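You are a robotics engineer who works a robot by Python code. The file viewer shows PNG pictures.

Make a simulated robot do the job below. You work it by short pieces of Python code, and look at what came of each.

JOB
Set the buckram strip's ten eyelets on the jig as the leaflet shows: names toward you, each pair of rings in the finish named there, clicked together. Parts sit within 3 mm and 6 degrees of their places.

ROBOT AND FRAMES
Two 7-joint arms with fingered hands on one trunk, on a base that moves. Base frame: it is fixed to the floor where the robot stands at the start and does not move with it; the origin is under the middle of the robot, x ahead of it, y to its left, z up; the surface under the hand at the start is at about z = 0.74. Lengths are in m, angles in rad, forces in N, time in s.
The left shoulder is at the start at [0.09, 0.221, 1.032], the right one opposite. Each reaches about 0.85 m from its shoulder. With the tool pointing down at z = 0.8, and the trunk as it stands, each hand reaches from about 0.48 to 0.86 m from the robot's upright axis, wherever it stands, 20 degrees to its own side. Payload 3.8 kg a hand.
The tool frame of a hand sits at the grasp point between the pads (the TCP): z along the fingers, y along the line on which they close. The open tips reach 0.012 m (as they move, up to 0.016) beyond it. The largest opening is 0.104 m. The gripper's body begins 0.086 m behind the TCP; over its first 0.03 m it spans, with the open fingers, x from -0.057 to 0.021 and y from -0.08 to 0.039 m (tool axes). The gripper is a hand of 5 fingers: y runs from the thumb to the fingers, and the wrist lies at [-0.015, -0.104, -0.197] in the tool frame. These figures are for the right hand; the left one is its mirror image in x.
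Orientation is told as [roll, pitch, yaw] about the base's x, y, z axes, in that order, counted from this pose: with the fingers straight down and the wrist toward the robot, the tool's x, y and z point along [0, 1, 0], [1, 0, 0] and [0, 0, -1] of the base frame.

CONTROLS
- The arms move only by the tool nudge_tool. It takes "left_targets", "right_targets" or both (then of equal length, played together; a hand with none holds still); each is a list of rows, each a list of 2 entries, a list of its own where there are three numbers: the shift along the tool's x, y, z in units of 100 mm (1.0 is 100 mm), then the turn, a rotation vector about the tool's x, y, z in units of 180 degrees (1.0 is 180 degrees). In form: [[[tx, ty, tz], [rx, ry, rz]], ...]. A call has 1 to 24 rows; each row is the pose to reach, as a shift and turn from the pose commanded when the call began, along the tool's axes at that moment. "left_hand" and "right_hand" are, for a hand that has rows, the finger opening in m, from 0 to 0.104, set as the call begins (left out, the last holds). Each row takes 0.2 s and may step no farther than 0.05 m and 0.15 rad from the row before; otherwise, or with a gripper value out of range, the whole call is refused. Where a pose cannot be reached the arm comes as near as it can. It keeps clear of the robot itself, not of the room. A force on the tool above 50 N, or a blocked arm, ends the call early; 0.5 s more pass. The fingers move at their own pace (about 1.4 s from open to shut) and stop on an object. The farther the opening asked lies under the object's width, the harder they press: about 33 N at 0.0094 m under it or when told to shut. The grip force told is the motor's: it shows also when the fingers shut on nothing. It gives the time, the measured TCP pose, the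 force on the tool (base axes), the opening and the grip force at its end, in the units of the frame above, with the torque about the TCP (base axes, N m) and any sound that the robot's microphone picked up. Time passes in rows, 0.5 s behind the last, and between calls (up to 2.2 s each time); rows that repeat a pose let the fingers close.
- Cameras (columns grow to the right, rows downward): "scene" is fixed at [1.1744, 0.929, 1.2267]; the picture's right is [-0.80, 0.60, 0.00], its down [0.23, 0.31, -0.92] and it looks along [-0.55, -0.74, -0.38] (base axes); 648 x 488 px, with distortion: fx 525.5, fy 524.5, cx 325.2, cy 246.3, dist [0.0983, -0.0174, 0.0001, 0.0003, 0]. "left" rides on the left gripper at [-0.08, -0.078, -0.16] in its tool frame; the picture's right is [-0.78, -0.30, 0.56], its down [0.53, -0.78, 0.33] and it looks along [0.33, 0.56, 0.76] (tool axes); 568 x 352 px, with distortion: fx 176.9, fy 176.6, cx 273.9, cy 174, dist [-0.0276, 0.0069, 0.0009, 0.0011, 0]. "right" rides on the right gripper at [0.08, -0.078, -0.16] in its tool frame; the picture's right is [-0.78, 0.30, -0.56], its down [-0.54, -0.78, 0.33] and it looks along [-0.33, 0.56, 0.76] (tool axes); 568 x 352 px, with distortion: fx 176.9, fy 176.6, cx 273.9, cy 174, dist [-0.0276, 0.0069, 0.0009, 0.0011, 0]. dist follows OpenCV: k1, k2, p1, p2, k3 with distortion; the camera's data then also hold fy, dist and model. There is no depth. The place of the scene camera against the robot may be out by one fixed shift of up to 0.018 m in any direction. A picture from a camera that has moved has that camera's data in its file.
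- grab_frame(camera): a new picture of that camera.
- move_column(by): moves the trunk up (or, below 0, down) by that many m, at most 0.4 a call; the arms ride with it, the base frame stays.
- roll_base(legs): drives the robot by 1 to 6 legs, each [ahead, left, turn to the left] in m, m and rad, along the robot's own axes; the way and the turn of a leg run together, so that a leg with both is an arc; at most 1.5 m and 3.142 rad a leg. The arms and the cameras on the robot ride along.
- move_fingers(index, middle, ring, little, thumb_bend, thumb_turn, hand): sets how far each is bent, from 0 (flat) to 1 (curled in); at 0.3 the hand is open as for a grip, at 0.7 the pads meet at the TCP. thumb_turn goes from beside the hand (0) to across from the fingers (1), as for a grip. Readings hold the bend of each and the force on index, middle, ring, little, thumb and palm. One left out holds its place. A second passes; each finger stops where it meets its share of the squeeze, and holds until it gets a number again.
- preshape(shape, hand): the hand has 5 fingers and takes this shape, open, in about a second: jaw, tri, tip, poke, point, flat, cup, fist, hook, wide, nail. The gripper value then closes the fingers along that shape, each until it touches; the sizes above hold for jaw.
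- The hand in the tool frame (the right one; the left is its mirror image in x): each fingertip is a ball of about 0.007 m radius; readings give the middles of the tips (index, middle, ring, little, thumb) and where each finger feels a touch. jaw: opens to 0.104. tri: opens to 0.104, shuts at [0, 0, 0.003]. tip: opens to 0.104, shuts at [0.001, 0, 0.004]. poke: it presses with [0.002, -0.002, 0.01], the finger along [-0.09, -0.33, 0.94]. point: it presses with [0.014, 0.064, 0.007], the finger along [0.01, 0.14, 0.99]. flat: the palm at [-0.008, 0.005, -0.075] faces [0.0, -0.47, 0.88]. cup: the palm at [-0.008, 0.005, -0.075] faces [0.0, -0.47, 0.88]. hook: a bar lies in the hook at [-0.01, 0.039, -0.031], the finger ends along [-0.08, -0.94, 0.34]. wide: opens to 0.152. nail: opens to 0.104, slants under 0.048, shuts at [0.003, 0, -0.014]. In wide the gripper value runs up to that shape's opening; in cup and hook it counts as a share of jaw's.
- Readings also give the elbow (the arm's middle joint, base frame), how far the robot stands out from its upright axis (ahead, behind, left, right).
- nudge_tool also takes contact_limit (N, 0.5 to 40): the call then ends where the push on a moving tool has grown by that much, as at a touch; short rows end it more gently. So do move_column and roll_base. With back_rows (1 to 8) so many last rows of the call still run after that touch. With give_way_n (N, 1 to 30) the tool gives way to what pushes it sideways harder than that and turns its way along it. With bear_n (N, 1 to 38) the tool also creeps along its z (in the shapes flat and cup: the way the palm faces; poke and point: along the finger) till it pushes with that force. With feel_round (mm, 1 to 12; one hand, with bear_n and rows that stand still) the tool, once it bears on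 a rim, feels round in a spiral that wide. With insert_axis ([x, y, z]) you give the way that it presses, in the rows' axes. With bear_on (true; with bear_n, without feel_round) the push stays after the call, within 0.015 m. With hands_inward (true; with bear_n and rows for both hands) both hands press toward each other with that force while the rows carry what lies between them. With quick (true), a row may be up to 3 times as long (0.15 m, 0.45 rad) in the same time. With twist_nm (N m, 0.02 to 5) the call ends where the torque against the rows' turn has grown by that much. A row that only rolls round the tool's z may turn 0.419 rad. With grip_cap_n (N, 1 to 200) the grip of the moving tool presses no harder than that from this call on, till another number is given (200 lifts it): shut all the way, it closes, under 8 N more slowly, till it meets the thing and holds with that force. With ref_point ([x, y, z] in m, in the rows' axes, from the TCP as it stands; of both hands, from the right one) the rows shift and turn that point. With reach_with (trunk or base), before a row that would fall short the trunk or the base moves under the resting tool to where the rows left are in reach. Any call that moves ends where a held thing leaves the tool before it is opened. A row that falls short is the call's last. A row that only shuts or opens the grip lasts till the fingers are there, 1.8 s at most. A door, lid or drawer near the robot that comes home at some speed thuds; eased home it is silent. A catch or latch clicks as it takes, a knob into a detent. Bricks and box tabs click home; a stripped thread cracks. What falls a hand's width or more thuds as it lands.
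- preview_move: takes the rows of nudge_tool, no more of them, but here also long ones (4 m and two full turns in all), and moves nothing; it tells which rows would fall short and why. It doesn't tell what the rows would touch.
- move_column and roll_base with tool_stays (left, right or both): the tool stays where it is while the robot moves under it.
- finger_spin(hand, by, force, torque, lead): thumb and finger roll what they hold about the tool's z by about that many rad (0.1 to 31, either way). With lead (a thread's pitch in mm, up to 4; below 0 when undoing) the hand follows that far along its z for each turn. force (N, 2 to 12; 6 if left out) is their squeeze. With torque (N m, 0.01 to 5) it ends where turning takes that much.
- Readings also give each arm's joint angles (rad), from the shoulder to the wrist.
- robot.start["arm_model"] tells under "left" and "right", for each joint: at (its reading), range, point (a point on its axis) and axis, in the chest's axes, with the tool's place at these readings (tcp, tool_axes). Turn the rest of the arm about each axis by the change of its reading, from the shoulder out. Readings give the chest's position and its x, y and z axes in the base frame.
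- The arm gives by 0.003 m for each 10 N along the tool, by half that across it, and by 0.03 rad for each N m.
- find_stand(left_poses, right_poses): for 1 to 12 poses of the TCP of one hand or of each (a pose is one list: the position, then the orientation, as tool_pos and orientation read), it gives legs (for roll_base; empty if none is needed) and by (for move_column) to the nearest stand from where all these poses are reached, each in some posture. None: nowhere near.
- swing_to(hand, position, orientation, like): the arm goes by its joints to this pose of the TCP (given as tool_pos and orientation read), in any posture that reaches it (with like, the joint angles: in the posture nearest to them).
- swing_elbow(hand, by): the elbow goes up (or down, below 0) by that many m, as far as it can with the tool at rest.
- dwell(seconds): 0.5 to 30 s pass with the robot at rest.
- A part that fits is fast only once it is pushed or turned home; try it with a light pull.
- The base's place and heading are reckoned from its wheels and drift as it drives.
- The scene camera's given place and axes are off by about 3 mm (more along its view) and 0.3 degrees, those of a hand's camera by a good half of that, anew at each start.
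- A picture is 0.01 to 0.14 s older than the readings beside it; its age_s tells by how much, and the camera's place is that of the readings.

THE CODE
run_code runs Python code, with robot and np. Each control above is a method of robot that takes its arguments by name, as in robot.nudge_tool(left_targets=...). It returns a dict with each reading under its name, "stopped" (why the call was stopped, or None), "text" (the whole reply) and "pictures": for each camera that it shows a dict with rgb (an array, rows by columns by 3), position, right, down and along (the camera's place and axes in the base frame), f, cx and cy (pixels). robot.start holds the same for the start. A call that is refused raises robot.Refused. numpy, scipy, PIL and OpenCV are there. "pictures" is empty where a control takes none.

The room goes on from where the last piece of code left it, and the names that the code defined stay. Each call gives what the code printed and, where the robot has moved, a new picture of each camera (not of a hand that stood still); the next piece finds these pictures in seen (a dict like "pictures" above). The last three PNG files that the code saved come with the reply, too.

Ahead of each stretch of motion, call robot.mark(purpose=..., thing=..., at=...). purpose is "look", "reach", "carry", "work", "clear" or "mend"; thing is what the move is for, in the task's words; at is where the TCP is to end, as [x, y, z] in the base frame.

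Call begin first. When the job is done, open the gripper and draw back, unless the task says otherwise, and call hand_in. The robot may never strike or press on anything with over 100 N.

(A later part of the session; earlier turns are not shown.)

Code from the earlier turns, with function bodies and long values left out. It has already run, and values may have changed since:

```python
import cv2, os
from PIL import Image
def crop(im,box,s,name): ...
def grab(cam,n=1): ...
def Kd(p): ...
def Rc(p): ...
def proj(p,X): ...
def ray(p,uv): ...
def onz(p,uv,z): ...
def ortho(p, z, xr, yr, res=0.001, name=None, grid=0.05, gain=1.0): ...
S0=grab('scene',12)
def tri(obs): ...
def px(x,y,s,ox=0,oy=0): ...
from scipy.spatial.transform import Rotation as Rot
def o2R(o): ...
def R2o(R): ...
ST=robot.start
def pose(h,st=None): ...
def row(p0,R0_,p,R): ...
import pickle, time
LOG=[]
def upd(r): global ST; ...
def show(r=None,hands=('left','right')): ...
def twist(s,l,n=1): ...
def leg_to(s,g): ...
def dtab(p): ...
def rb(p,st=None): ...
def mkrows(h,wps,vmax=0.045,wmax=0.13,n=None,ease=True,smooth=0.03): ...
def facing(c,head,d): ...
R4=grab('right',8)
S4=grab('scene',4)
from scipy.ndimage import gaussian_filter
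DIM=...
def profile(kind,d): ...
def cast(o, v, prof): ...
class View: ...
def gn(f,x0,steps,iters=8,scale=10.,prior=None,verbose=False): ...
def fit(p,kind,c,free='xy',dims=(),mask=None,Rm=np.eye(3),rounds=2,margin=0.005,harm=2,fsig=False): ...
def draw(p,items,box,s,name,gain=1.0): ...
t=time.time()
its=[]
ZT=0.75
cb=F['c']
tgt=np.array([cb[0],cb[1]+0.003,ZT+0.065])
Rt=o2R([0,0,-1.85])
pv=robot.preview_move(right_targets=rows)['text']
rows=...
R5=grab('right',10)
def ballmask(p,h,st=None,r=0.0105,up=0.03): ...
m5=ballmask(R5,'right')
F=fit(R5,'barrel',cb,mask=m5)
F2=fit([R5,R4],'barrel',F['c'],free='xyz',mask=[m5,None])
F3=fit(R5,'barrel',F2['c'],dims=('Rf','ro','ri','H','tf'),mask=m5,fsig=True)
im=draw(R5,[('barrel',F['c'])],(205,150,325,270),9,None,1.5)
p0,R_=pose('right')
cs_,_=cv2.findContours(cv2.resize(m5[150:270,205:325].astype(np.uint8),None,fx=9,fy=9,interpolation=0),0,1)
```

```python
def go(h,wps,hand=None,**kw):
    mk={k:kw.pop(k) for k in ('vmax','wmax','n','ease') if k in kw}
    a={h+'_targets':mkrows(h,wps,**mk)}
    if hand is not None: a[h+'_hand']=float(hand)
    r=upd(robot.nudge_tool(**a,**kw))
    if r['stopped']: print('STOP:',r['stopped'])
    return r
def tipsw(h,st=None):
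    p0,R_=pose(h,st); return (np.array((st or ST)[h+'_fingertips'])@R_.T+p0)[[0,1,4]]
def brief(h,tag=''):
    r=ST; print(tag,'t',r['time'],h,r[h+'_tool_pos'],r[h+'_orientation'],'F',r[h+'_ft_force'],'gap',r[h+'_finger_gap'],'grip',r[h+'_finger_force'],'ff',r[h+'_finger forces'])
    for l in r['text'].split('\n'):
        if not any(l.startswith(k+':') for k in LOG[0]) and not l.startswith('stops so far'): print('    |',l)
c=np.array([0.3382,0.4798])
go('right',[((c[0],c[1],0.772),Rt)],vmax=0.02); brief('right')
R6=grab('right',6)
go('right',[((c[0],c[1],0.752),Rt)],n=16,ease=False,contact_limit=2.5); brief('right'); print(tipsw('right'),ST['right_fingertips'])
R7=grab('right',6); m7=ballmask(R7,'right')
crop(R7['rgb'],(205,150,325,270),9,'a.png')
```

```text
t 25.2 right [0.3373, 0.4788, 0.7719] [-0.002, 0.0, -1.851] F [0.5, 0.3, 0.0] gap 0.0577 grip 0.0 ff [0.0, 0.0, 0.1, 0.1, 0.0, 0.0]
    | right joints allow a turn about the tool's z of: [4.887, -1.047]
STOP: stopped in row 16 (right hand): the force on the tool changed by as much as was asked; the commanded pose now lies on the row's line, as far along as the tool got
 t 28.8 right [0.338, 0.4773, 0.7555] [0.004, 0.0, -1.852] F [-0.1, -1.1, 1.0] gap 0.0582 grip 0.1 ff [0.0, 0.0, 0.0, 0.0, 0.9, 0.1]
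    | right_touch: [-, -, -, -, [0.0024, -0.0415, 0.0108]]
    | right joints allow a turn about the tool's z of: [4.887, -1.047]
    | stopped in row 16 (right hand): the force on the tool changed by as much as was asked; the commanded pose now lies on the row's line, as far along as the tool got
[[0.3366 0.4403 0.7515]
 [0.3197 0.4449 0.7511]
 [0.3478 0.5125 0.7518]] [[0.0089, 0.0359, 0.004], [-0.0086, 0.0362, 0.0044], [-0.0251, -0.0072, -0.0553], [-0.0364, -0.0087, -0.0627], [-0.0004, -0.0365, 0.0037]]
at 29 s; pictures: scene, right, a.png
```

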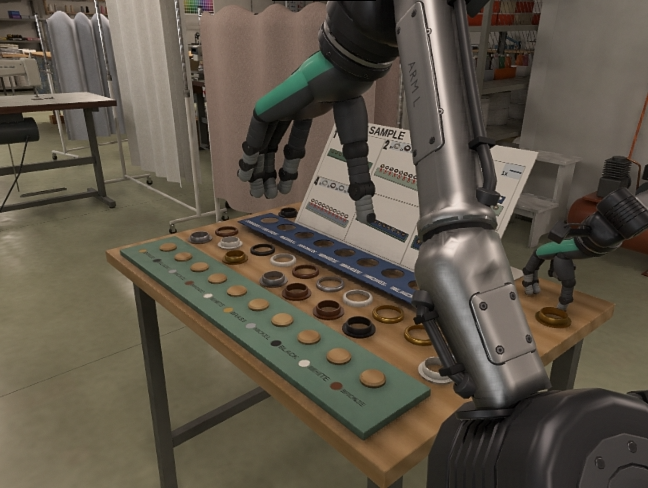

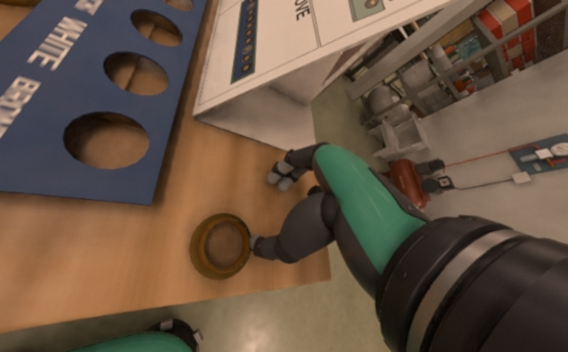

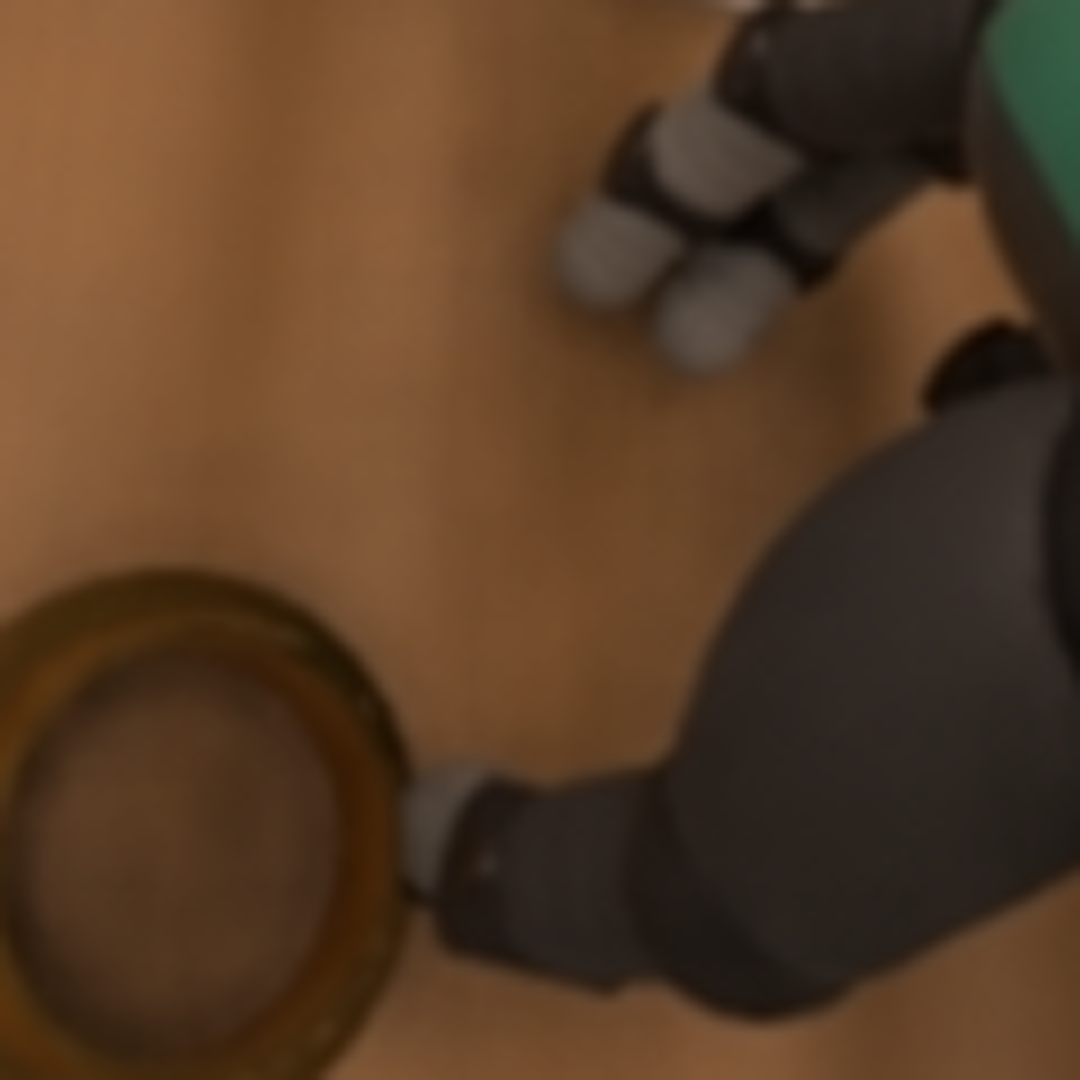

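```python
m6=ballmask(R6,'right',LOG[-2])
F6=fit(R6,'barrel',[0.338,0.4798,0.7445],mask=m6); print(F6)
F7=fit(R7,'barrel',onz(R7,[(221,246)],0.748)[0]-[0,0,0.0035],mask=m7); print(F7)
p0,R_=pose('right',LOG[-2]); print('in tool before',R_.T@(F6['c']-p0))
p0,R_=pose('right'); print('in tool now',R_.T@(F7['c']-p0))
a=draw(R6,[('barrel',F6['c'])],(205,150,325,270),6,None,1.6)
b=draw(R7,[('barrel',F7['c'])],(180,170,300,290),6,None,1.6)
Image.fromarray(np.hstack([a,b])).save('a.png')
crop(np.clip(R6['rgb']*1.6,0,255).astype(np.uint8),(205,150,325,270),9,'b.png')
S7=grab('scene',8); crop(S7['rgb'],(500,240,620,350),9,'c.png')
```

```text
{'c': array([0.3509, 0.4736, 0.7445]), 'd': {'Rf': 0.0284, 'tf': 0.0028, 'ro': 0.0217, 'ri': 0.0195, 'H': 0.013}, 'e': 4.591161302402592, 'frac': np.float64(0.9756008942330787), 'sig': 0.75}
{'c': array([0.3797, 0.5206, 0.7445]), 'd': {'Rf': 0.0284, 'tf': 0.0028, 'ro': 0.0217, 'ri': 0.0195, 'H': 0.013}, 'e': 3.354880044348357, 'frac': np.float64(0.9893443872496265), 'sig': 0.75}
in tool before [0.0146 0.0013 0.0274]
in tool now [ 0.028  -0.0531  0.0111]
at 29 s; pictures: a.png, b.png, c.png
```

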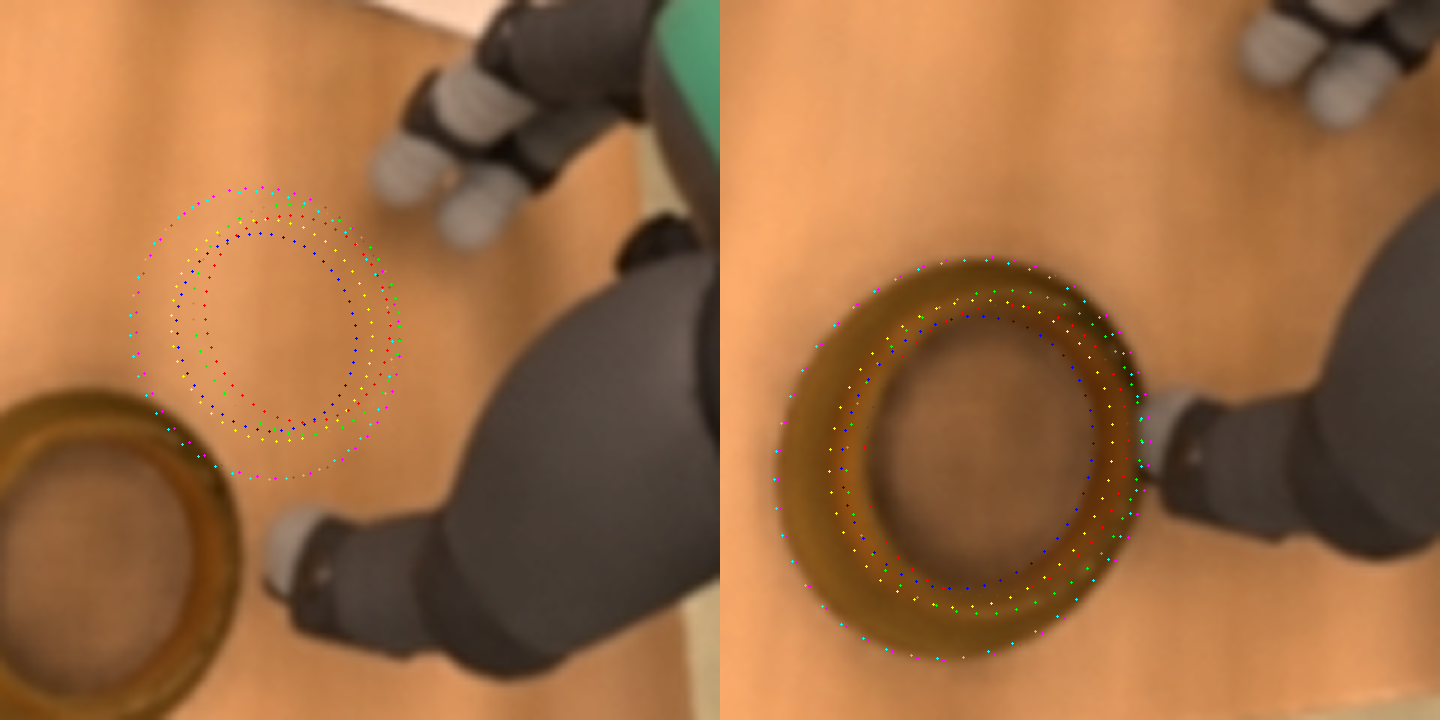

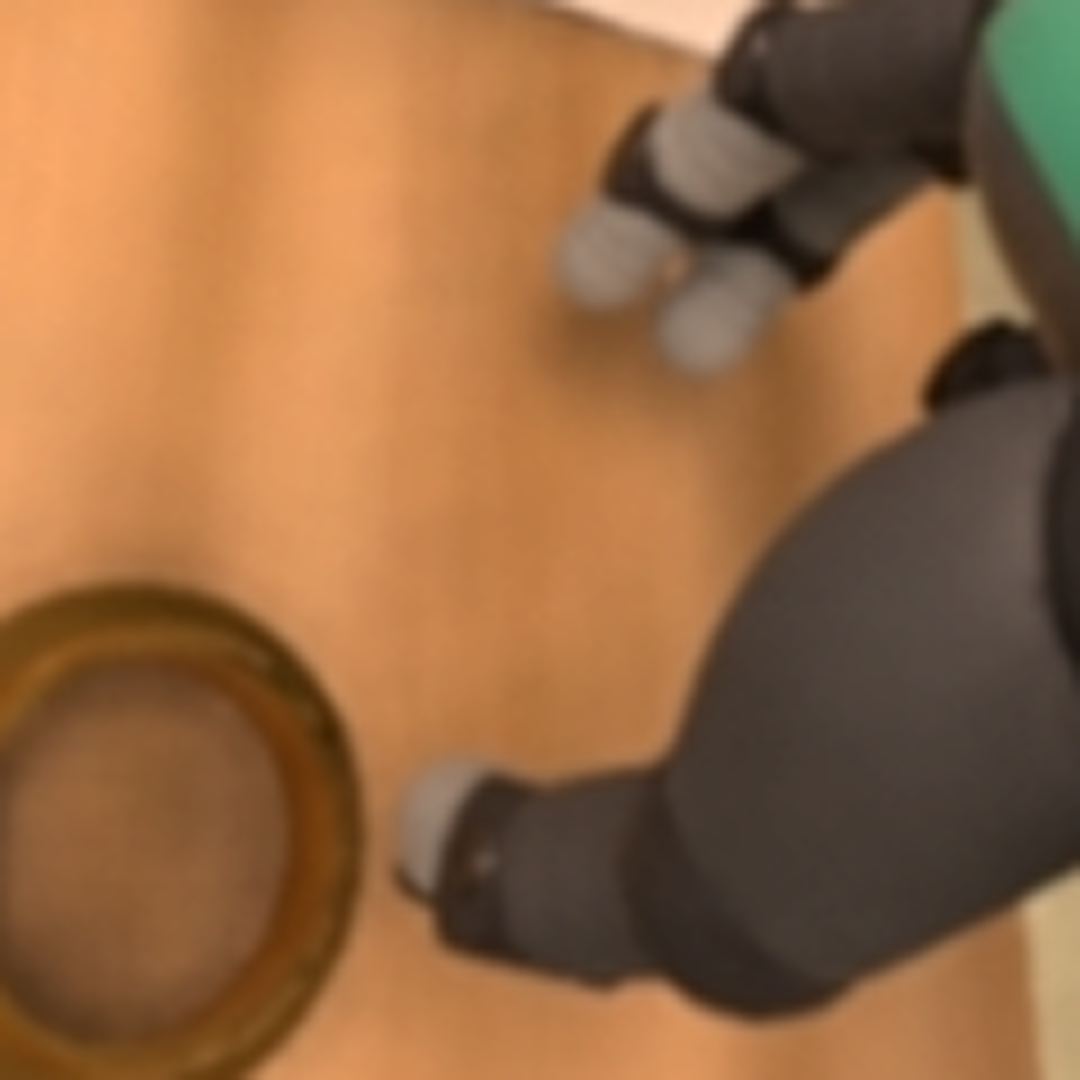

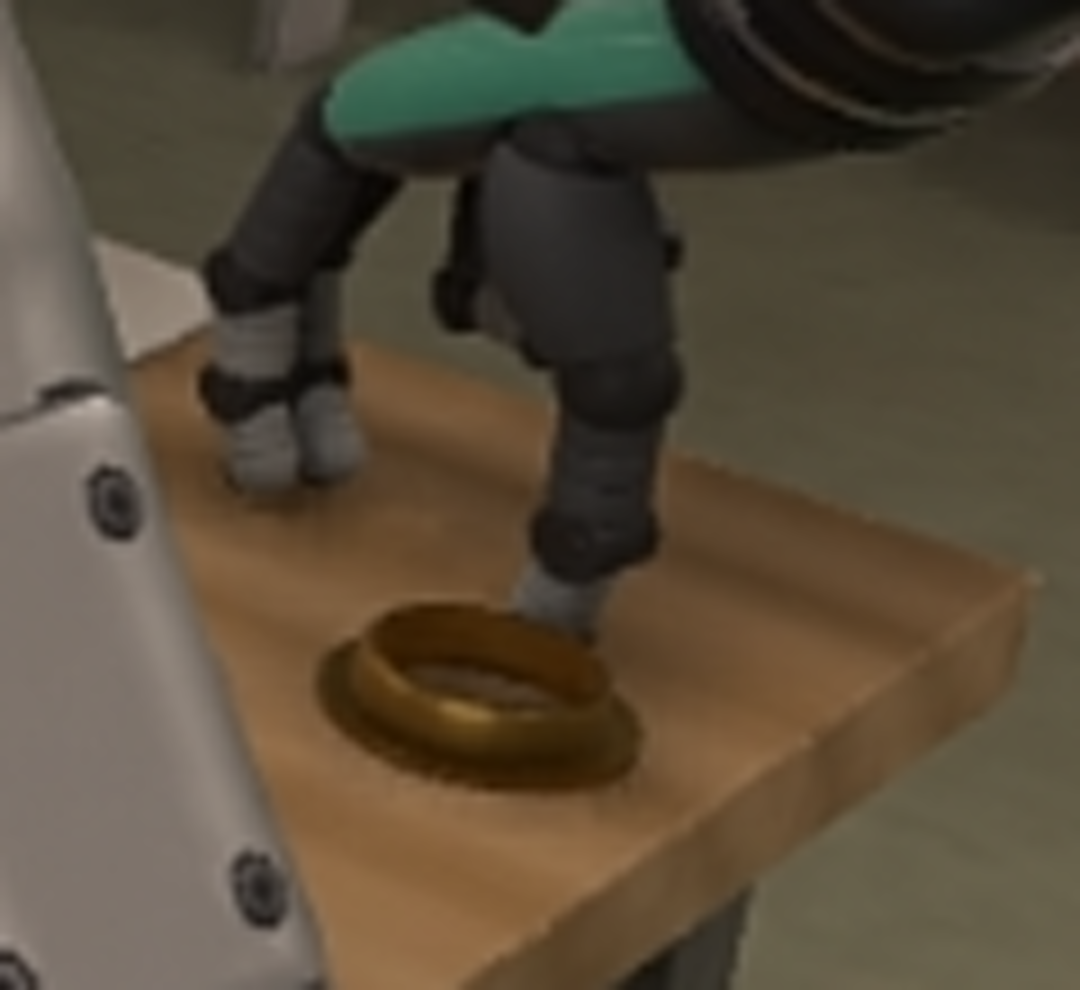

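```python
ZT=0.745
R5['sig']=R6['sig']=R7['sig']=R4['sig']=0.95
F6=fit(R6,'barrel',[0.3797,0.5206,ZT],mask=m6); print(F6['c'],F6['e'])
F6z=fit(R6,'barrel',F6['c'],free='xyz',mask=m6); print(F6z['c'],F6z['e'])
F7=fit(R7,'barrel',F6['c'],mask=m7); print(F7['c'],F7['e'])
F7z=fit(R7,'barrel',F6['c'],free='xyz',mask=m7); print(F7z['c'],F7z['e'])
a=draw(R6,[('barrel',F6['c'])],(170,190,270,290),7,None,1.8)
b=draw(R7,[('barrel',F7['c'])],(170,190,270,290),7,None,1.8)
Image.fromarray(np.hstack([a,b])).save('a.png')
a=cv2.resize(S4['rgb'][270:340,510:590],None,fx=9,fy=9,interpolation=cv2.INTER_CUBIC); b=cv2.resize(S7['rgb'][270:340,510:590],None,fx=9,fy=9,interpolation=cv2.INTER_CUBIC)
Image.fromarray(np.hstack([a,b])).save('b.png')
# did anything else move?
d=np.abs(S7['f32']-S4['f32']).mean(2); Image.fromarray(cv2.resize(np.clip(d*6,0,255).astype(np.uint8),None,fx=2,fy=2)).save('c.png')
```

```text
[0.3802 0.5201 0.745 ] 3.67687346038469
[0.3801 0.5201 0.7448] 3.5768341472230416
[0.3802 0.5205 0.745 ] 3.2962550989446227
[0.38   0.5206 0.7446] 3.2913686614975792
at 29 s; pictures: a.png, b.png, c.png
```

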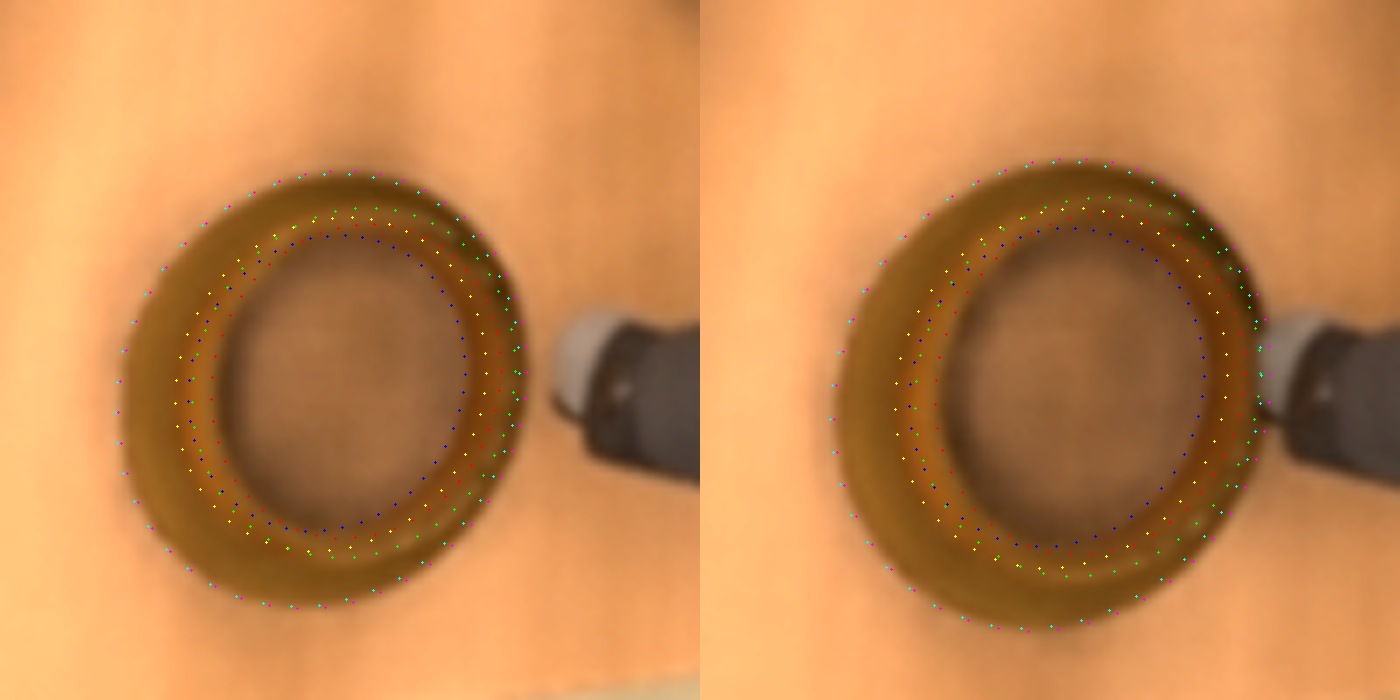

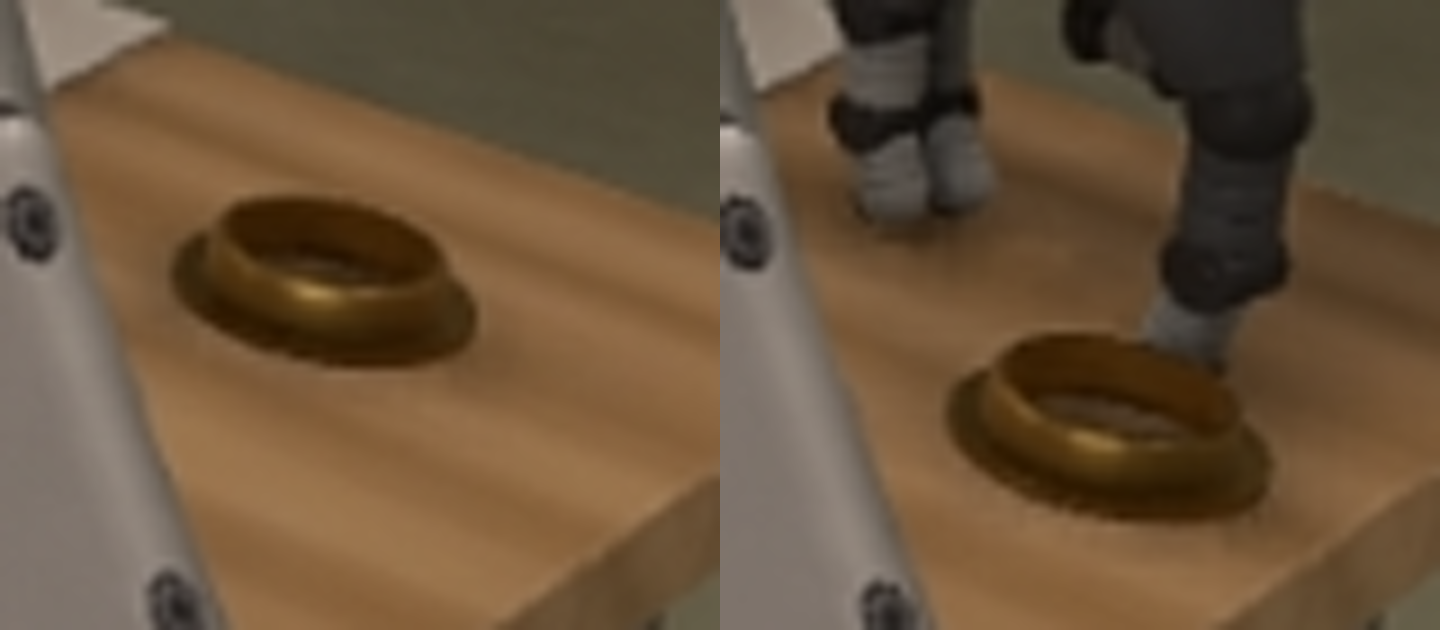

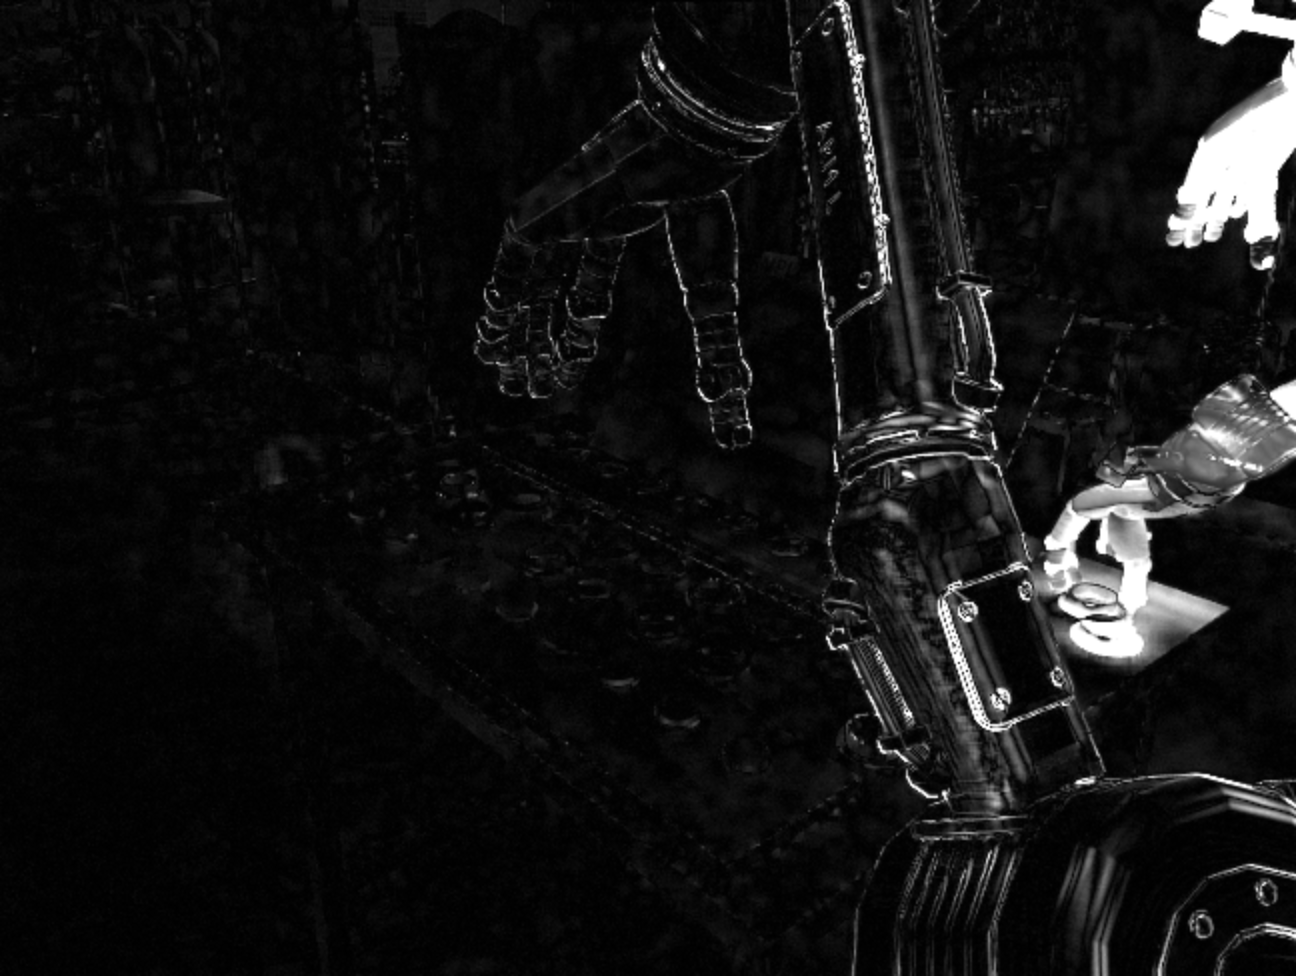

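```python
c=np.array([0.3802,0.5203]); Rt=o2R([0,0,-1.80])
p0,_=pose('right')
wps=[(p0+[-0.002,-0.001,0.024],o2R([0,0,-1.85])),((0.36,0.50,0.786),Rt),((c[0],c[1],0.783),Rt),((c[0],c[1],0.775),Rt)]
print(robot.preview_move(right_targets=mkrows('right',wps,vmax=0.014))['text'])
robot.mark(purpose='mend',thing='brass barrel ring, which has shifted',at=[c[0],c[1],0.7595])
go('right',wps,vmax=0.014); brief('right')
def see(h,kind,c,n=4,free='xy',extra=None,**kw):
    p=grab(h,n); p['sig']=SIG[h]; m=ballmask(p,h)
    if extra is not None: m=m|extra(p)
    F=fit(p,kind,c,free=free,mask=m,**kw); F['p']=p; F['m']=m
    p0,R_=pose(h); F['t']=R_.T@(F['c']-p0)
    return F
SIG={'right':0.95,'left':0.7}
F=see('right','barrel',[c[0],c[1],ZT]); print(F['c'],F['t'],F['e'])
if np.linalg.norm(F['c'][:2]-c)<0.003:
    go('right',[((F['c'][0],F['c'][1],0.7595),Rt)],vmax=0.008); brief('right')
    F=see('right','barrel',F['c']); print(F['c'],F['t'],F['e']); print(tipsw('right'))
draw(F['p'],[('barrel',F['c'])],(205,150,325,270),8,'a.png',1.6)
```

```text
every row is in reach
right fingertips at the last pose, as now bent (base frame): [[0.381, 0.485, 0.771], [0.363, 0.489, 0.771], [0.357, 0.535, 0.83], [0.347, 0.538, 0.837], [0.388, 0.558, 0.772]]
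 t 31.2 right [0.3795, 0.5211, 0.7743] [-0.001, -0.002, -1.801] F [-0.4, 0.3, 0.1] gap 0.0577 grip 0.1 ff [0.0, 0.0, 0.1, 0.0, 0.0, 0.0]
    | right joints allow a turn about the tool's z of: [4.712, -1.222]
[0.3797 0.5207 0.745 ] [0.0003 0.0002 0.0293] 2.727367790314861
 t 32.2 right [0.3805, 0.5207, 0.7602] [-0.001, 0.0, -1.799] F [-0.5, 0.8, 0.2] gap 0.0577 grip 0.1 ff [0.1, 0.0, 0.1, 0.0, 0.0, 0.0]
    | right joints allow a turn about the tool's z of: [4.712, -1.222]
[0.3797 0.5206 0.745 ] [-0.0007  0.0003  0.0152] 3.2143975105259326
[[0.381  0.4837 0.7562]
 [0.3639 0.4874 0.7558]
 [0.3884 0.5563 0.7565]]
at 32 s; pictures: scene, right, a.png
```

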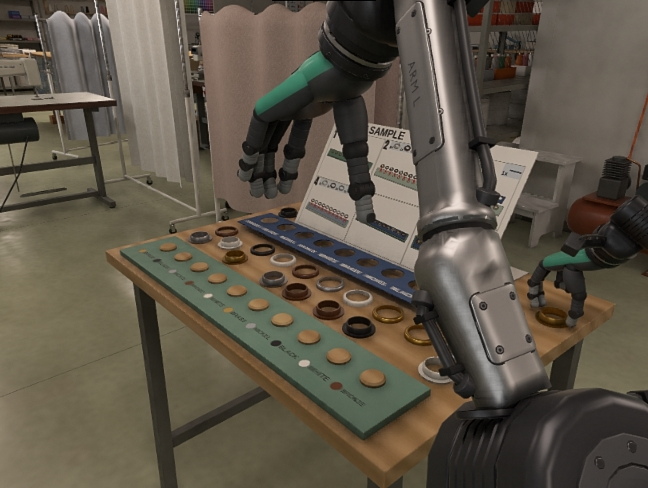

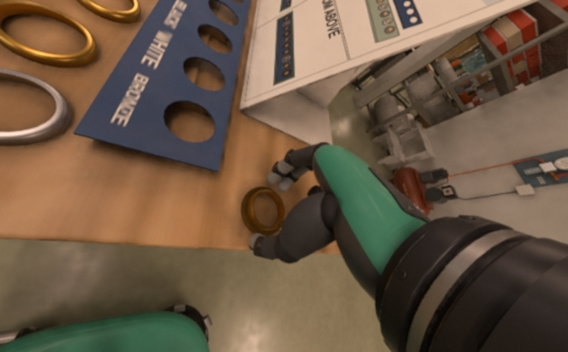

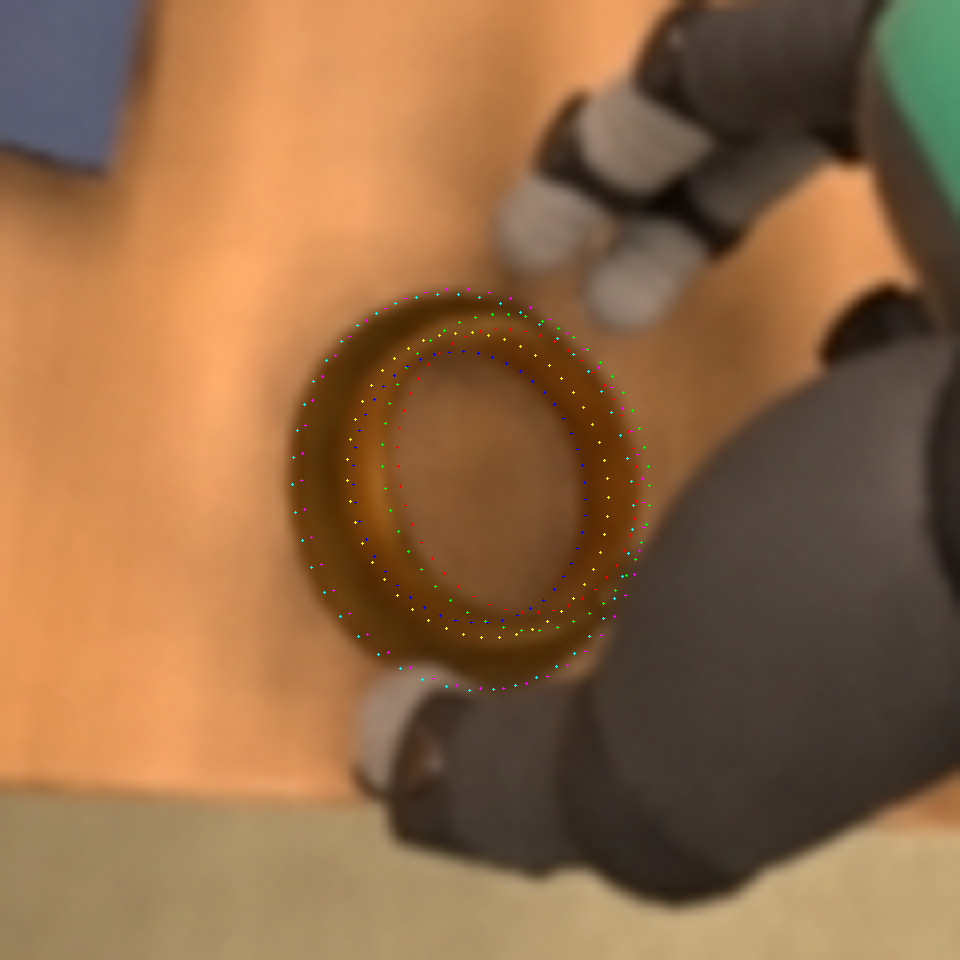

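```python
Z=[[0,0,0],[0,0,0]]
def grip(h,w,cap=None,n=1):
    kw={h+'_targets':[Z]*n,h+'_hand':float(w)}
    if cap: kw['grip_cap_n']=cap
    r=upd(robot.nudge_tool(**kw))
    if r['stopped']: print('STOP:',r['stopped'])
    return r
grip('right',0.0,cap=10); brief('right'); print(ST['right_fingertips'])
F=see('right','barrel',F['c']); print(F['c'],F['t'],F['e'])
a=draw(F['p'],[('barrel',F['c'])],(215,160,305,260),8,None,1.6)
if 0.036<ST['right_finger_gap']<0.048:
    robot.mark(purpose='carry',thing='brass barrel ring, to its peg on the jig',at=[0.77,0.12,0.775])
    p0,_=pose('right')
    go('right',[(p0+[0,0,0.03],Rt),(p0+[0.01,-0.005,0.10],o2R([0,0,-1.7]))],vmax=0.03); brief('right'); print(ST['right_fingertips'])
    p1,R1=pose('right'); G=see('right','barrel',p1+R1@F['t'],free='xyz'); print(G['t'],G['e'])
    b=draw(G['p'],[('barrel',G['c'])],(215,160,305,260),8,None,1.6); a=np.hstack([a,b])
Image.fromarray(a).save('a.png')
```

```text
t 33.7 right [0.3806, 0.5208, 0.7605] [-0.001, 0.0, -1.799] F [-0.3, -0.7, 0.9] gap 0.036 grip 4.8 ff [1.3, 2.2, 0.0, 0.1, 3.9, 0.0]
    | left_mean force: [0.1, 0.04, -0.18]
    | right_mean force: [-0.41, 0.03, 0.27]
    | right_touch: [[0.0058, 0.018, 0.0075], [-0.0078, 0.0179, 0.0061], -, -, [-0.0007, -0.0215, 0.0062]]
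    | right joints allow a turn about the tool's z of: [4.712, -1.222]
[[0.0083, 0.022, 0.0037], [-0.0097, 0.0236, 0.004], [-0.0243, -0.0069, -0.0572], [-0.0359, -0.0081, -0.0628], [0.0001, -0.0274, 0.0028]]
[0.3808 0.5243 0.745 ] [-0.0006 -0.0034  0.0155] 2.8556202094093415
at 34 s; pictures: scene, right, a.png
```

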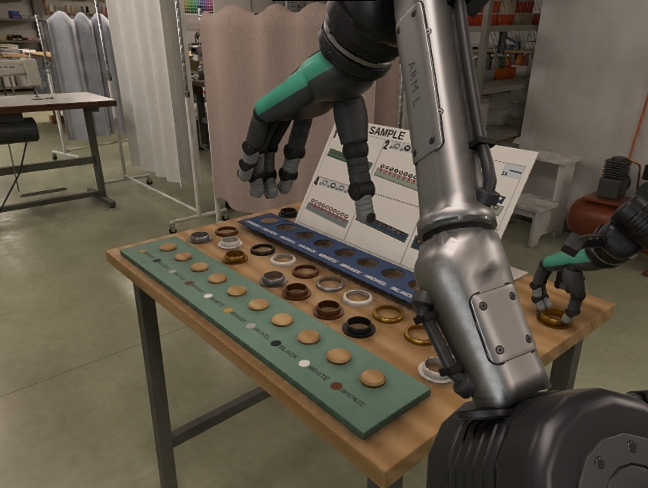

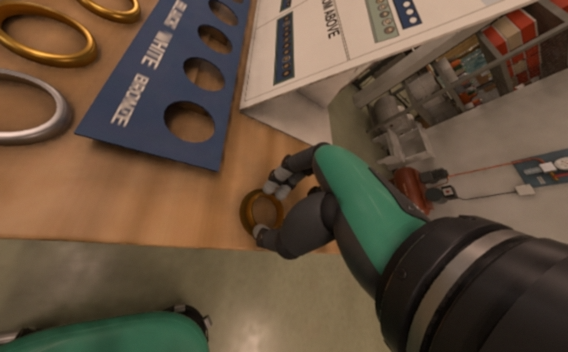

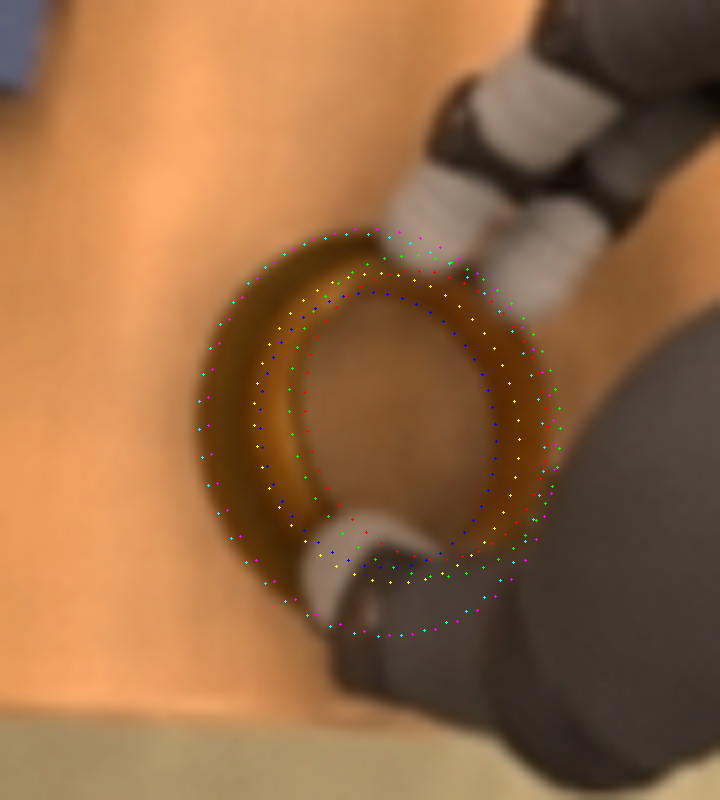

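```python
p0,R_=pose('right')
robot.mark(purpose='mend',thing='brass barrel ring: lower grip on its tube',at=[float(p0[0]),float(p0[1])+0.002,0.7565])
rows=[[[0,-0.015,0],[0,0,0]]]+[[[0,-0.02,0.01*k],[0,0,0]] for k in range(1,10)]
r=upd(robot.nudge_tool(right_targets=rows,right_hand=0.046,contact_limit=2.0)); brief('right'); print(ST['right_fingertips']); print(tipsw('right'))
F=see('right','barrel',F['c']); print(F['c'],F['t'],F['e'])
a=draw(F['p'],[('barrel',F['c'])],(215,160,305,260),8,'a.png',1.6)
```

```text
t 36.4 right [0.381, 0.525, 0.7528] [-0.003, 0.0, -1.799] F [0.5, -1.0, 1.4] gap 0.046 grip 0.1 ff [0.0, 0.7, 0.0, 0.0, 1.5, 0.0]
    | right_touch: [-, [-0.0082, 0.0271, 0.0097], -, -, [-0.0005, -0.0289, 0.01]]
    | right joints allow a turn about the tool's z of: [4.712, -1.222]
    | stopped in row 10 (right hand): the force on the tool changed by as much as was asked; the commanded pose now lies on the row's line, as far along as the tool got
[[0.0088, 0.0303, 0.0035], [-0.0093, 0.0304, 0.0043], [-0.025, -0.0068, -0.0545], [-0.0364, -0.0076, -0.0613], [-0.0005, -0.0315, 0.0026]]
[[0.3827 0.4935 0.7493]
 [0.3651 0.4975 0.7485]
 [0.3876 0.5558 0.7502]]
[0.38   0.5273 0.745 ] [-0.0015 -0.002   0.0078] 2.5710862002091037
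at 36 s; pictures: scene, right, a.png
```

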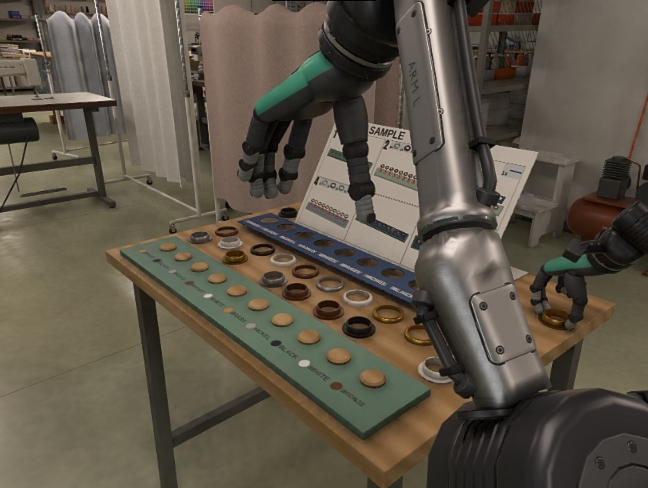

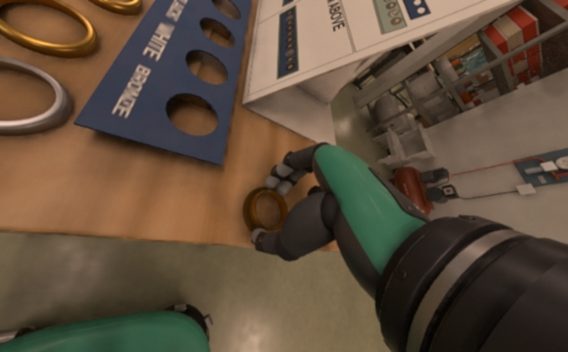

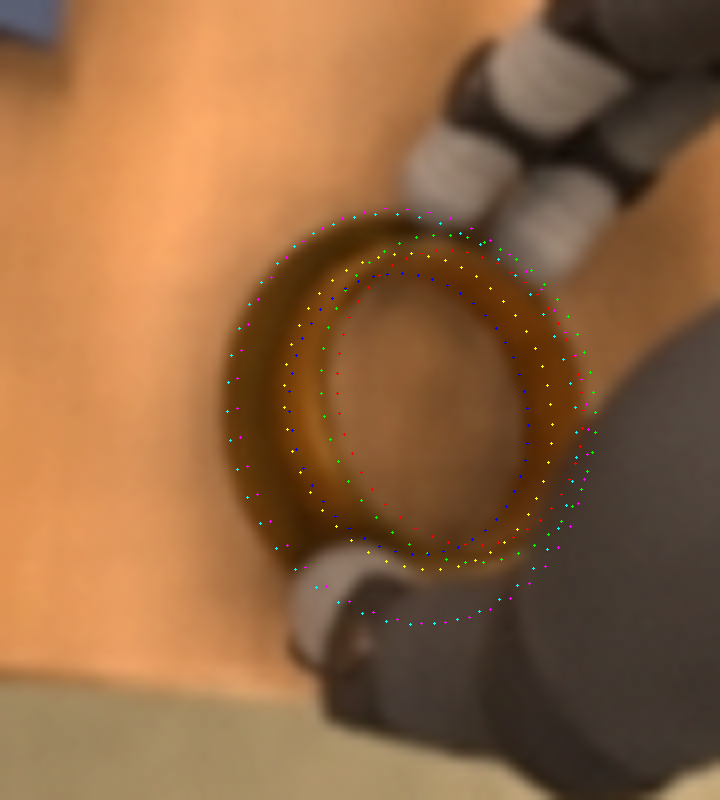

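```python
ZT=0.741
r=upd(robot.nudge_tool(right_targets=[[[0,0,-0.008],[0,0,0]]]*4,right_hand=0.0,grip_cap_n=10)); brief('right'); print(ST['right_fingertips']); print(tipsw('right'))
F=see('right','barrel',[0.377,0.526,ZT]); print(F['c'],F['t'],F['e'])
a=draw(F['p'],[('barrel',F['c'])],(215,160,305,260),8,None,1.6)
if 0.038<ST['right_finger_gap']<0.048:
    robot.mark(purpose='carry',thing='brass barrel ring, to its peg on the jig',at=[0.77,0.12,0.775])
    p0,_=pose('right')
    go('right',[(p0+[0,0,0.03],Rt),(p0+[0.0,-0.02,0.11],o2R([0,0,-1.65]))],vmax=0.03); brief('right'); print(ST['right_fingertips'])
    p1,R1=pose('right'); G=see('right','barrel',p1+R1@F['t'],free='xyz'); print(G['t'],G['e'])
    b=draw(G['p'],[('barrel',G['c'])],(215,160,305,260),8,None,1.6); a=np.hstack([a,b])
Image.fromarray(a).save('a.png')
```

```text
t 37.7 right [0.3804, 0.5233, 0.7544] [-0.001, -0.002, -1.799] F [-0.7, 1.0, 1.0] gap 0.04 grip 9.7 ff [5.0, 4.4, 0.0, 0.1, 9.7, 0.0]
    | left_mean force: [0.1, 0.03, -0.02]
    | right_mean force: [0.1, -0.02, 1.33]
    | right_touch: [[0.0051, 0.0257, 0.0104], [-0.0034, 0.0276, 0.0121], -, -, [-0.0001, -0.0221, 0.0041]]
    | right joints allow a turn about the tool's z of: [4.712, -1.222]
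[[0.0095, 0.026, 0.0036], [-0.0093, 0.0304, 0.0043], [-0.0249, -0.0082, -0.0611], [-0.0361, -0.0079, -0.0656], [0.0001, -0.0266, 0.0028]]
[[0.3838 0.4958 0.7508]
 [0.3645 0.4958 0.7502]
 [0.3865 0.5492 0.7515]]
[0.3772 0.5234 0.741 ] [-0.0031  0.0006  0.0134] 2.576383406029319
 t 39.4 right [0.3792, 0.5034, 0.8649] [0.002, 0.004, -1.647] F [-0.2, -0.2, 0.1] gap 0.0396 grip 9.7 ff [4.5, 4.9, 0.0, 0.0, 10.0, 0.0]
    | right_touch: [[0.0051, 0.0268, 0.0102], [-0.005, 0.0282, 0.0119], -, -, [0.0002, -0.0223, 0.0038]]
    | right joints allow a turn about the tool's z of: [5.061, -1.047]
[[0.0095, 0.026, 0.0036], [-0.0093, 0.0304, 0.0043], [-0.0251, -0.0045, -0.0664], [-0.038, -0.0047, -0.0694], [0.0001, -0.0266, 0.0028]]
[-0.0007 -0.005   0.0092] 5.623685992460489
at 39 s; pictures: scene, right, a.png
```

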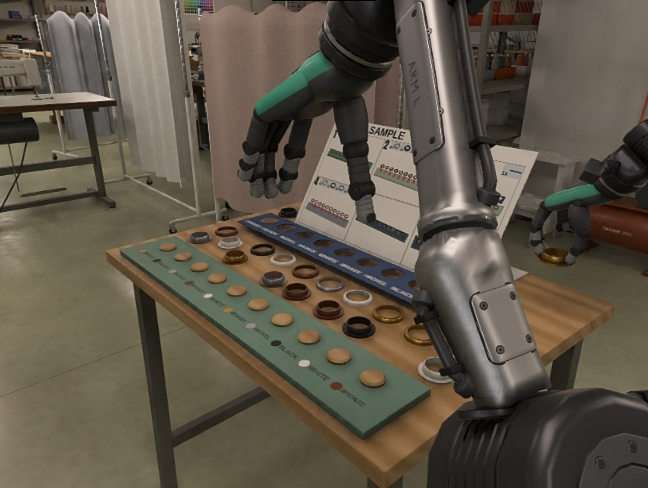

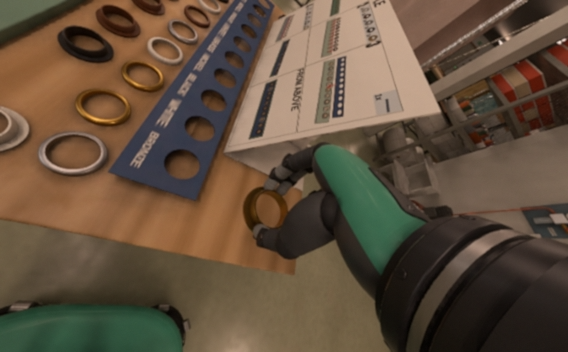

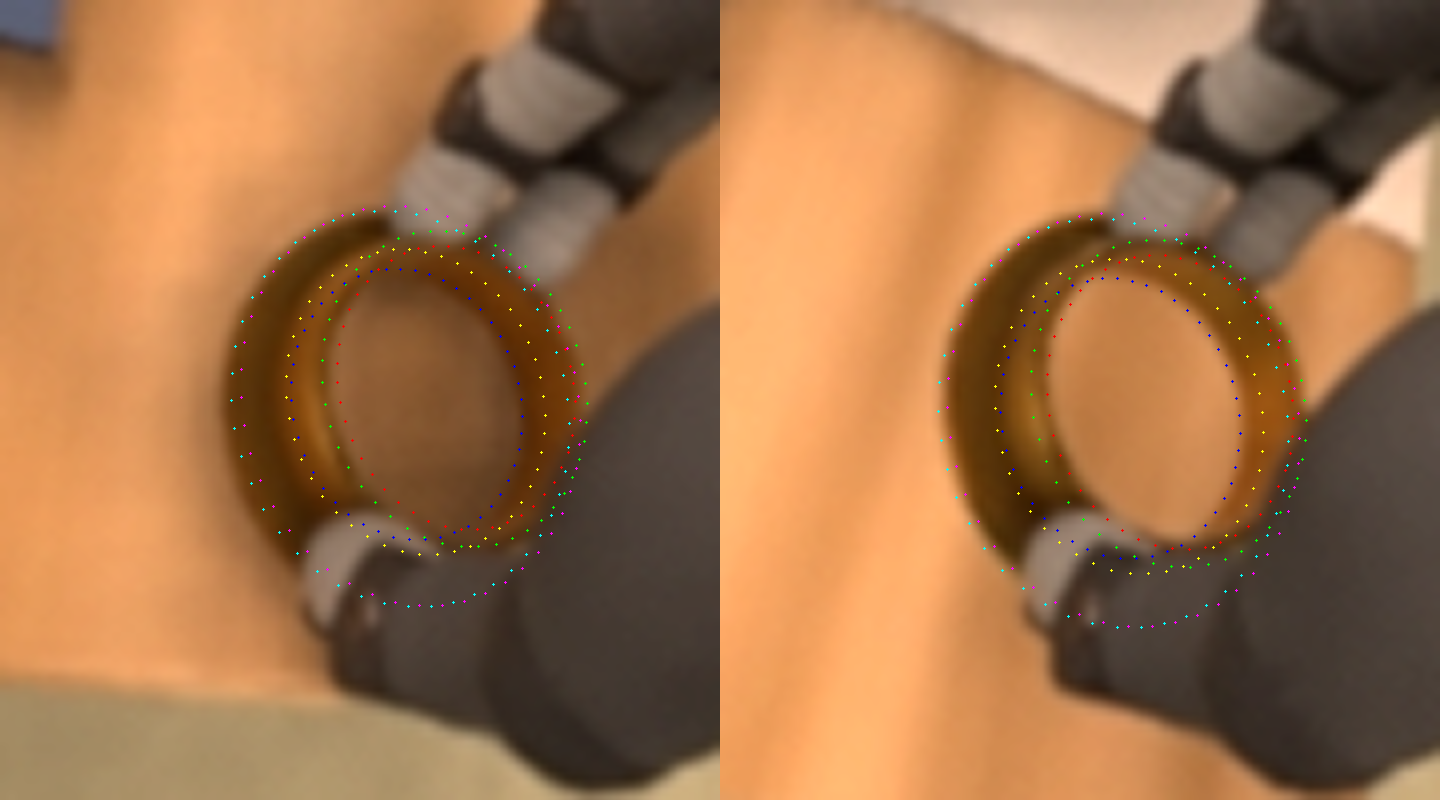

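```python
R8=G['p']; ST8=ST
L8=grab('left',8); L8['sig']=0.7
ZJ=0.754
pg=[]
for uv in [(396,179),(378.5,155.5),(363,136)]:
    F=fit(L8,'peg',onz(L8,[uv],ZJ+0.004)[0]-[0,0,0.004]); pg.append(F['c'])
d=(pg[2]-pg[0])/2
for k in range(3,10):
    F=fit(L8,'peg',pg[-1]+d); pg.append(F['c']); d=(pg[-1]-pg[0])/k
pg=np.array(pg); print(pg, np.linalg.norm(d))
uY=d[:2]/np.linalg.norm(d[:2]); O=pg[0,:2]+4.5*0.072*uY
TF=np.array([O[0],O[1],np.arctan2(uY[1],uY[0])-np.pi/2]); print(TF)
def T2B(p,tf=None):
    x,y,th=TF if tf is None else tf; p=np.asarray(p,float); c,s=np.cos(th),np.sin(th); q=p.copy()
    q[...,0]=x+c*p[...,0]-s*p[...,1]; q[...,1]=y+s*p[...,0]+c*p[...,1]; return q
def B2T(p,tf=None):
    x,y,th=TF if tf is None else tf; p=np.asarray(p,float); c,s=np.cos(th),np.sin(th); q=p.copy()
    q[...,0]=c*(p[...,0]-x)+s*(p[...,1]-y); q[...,1]=-s*(p[...,0]-x)+c*(p[...,1]-y); return q
def orthoT(p,z,xr,yr,res=0.001,name=None,grid=0.05,gain=1.0,tf=None):
    q=dict(p); tf=TF if tf is None else tf
    Rz=Rot.from_euler('z',-tf[2]).as_matrix()
    q['position']=B2T(p['position'],tf)
    for k in ('right','down','along'): q[k]=Rz@np.array(p[k])
    return ortho(q,z,xr,yr,res,name,grid,gain)
print('FL',B2T(onz(L8,[(383.5,243.5)],ZT)[0]),'robot',B2T(np.r_[ST['robot x, y, heading'][:2],0]),ST['robot x, y, heading'][2]-TF[2])
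orthoT(L8,ZT+0.004,(-0.15,0.6),(-0.5,0.5),0.0008,'a.png')
print(ST['right_joint angles'],ST['right_elbow'])
```

```text
[[ 0.7634  0.4827  0.754 ]
 [ 0.7717  0.4112  0.754 ]
 [ 0.7816  0.3381  0.754 ]
 [ 0.7869  0.2627  0.754 ]
 [ 0.7947  0.1915  0.754 ]
 [ 0.8019  0.1195  0.754 ]
 [ 0.8083  0.0466  0.754 ]
 [ 0.8158 -0.026   0.754 ]
 [ 0.8242 -0.0986  0.754 ]
 [ 0.8302 -0.1723  0.754 ]] 0.07315454311003611
[ 0.7963  0.1604 -3.0399]
FL [-0.1005 -0.4421  0.741 ] robot [ 0.243  -0.8408  0.    ] 1.6229099155410436
[2.14, 1.065, -1.717, 2.457, -2.053, 1.555, -1.518] [0.0437, 0.652, 1.0726]
at 39 s; pictures: a.png
```

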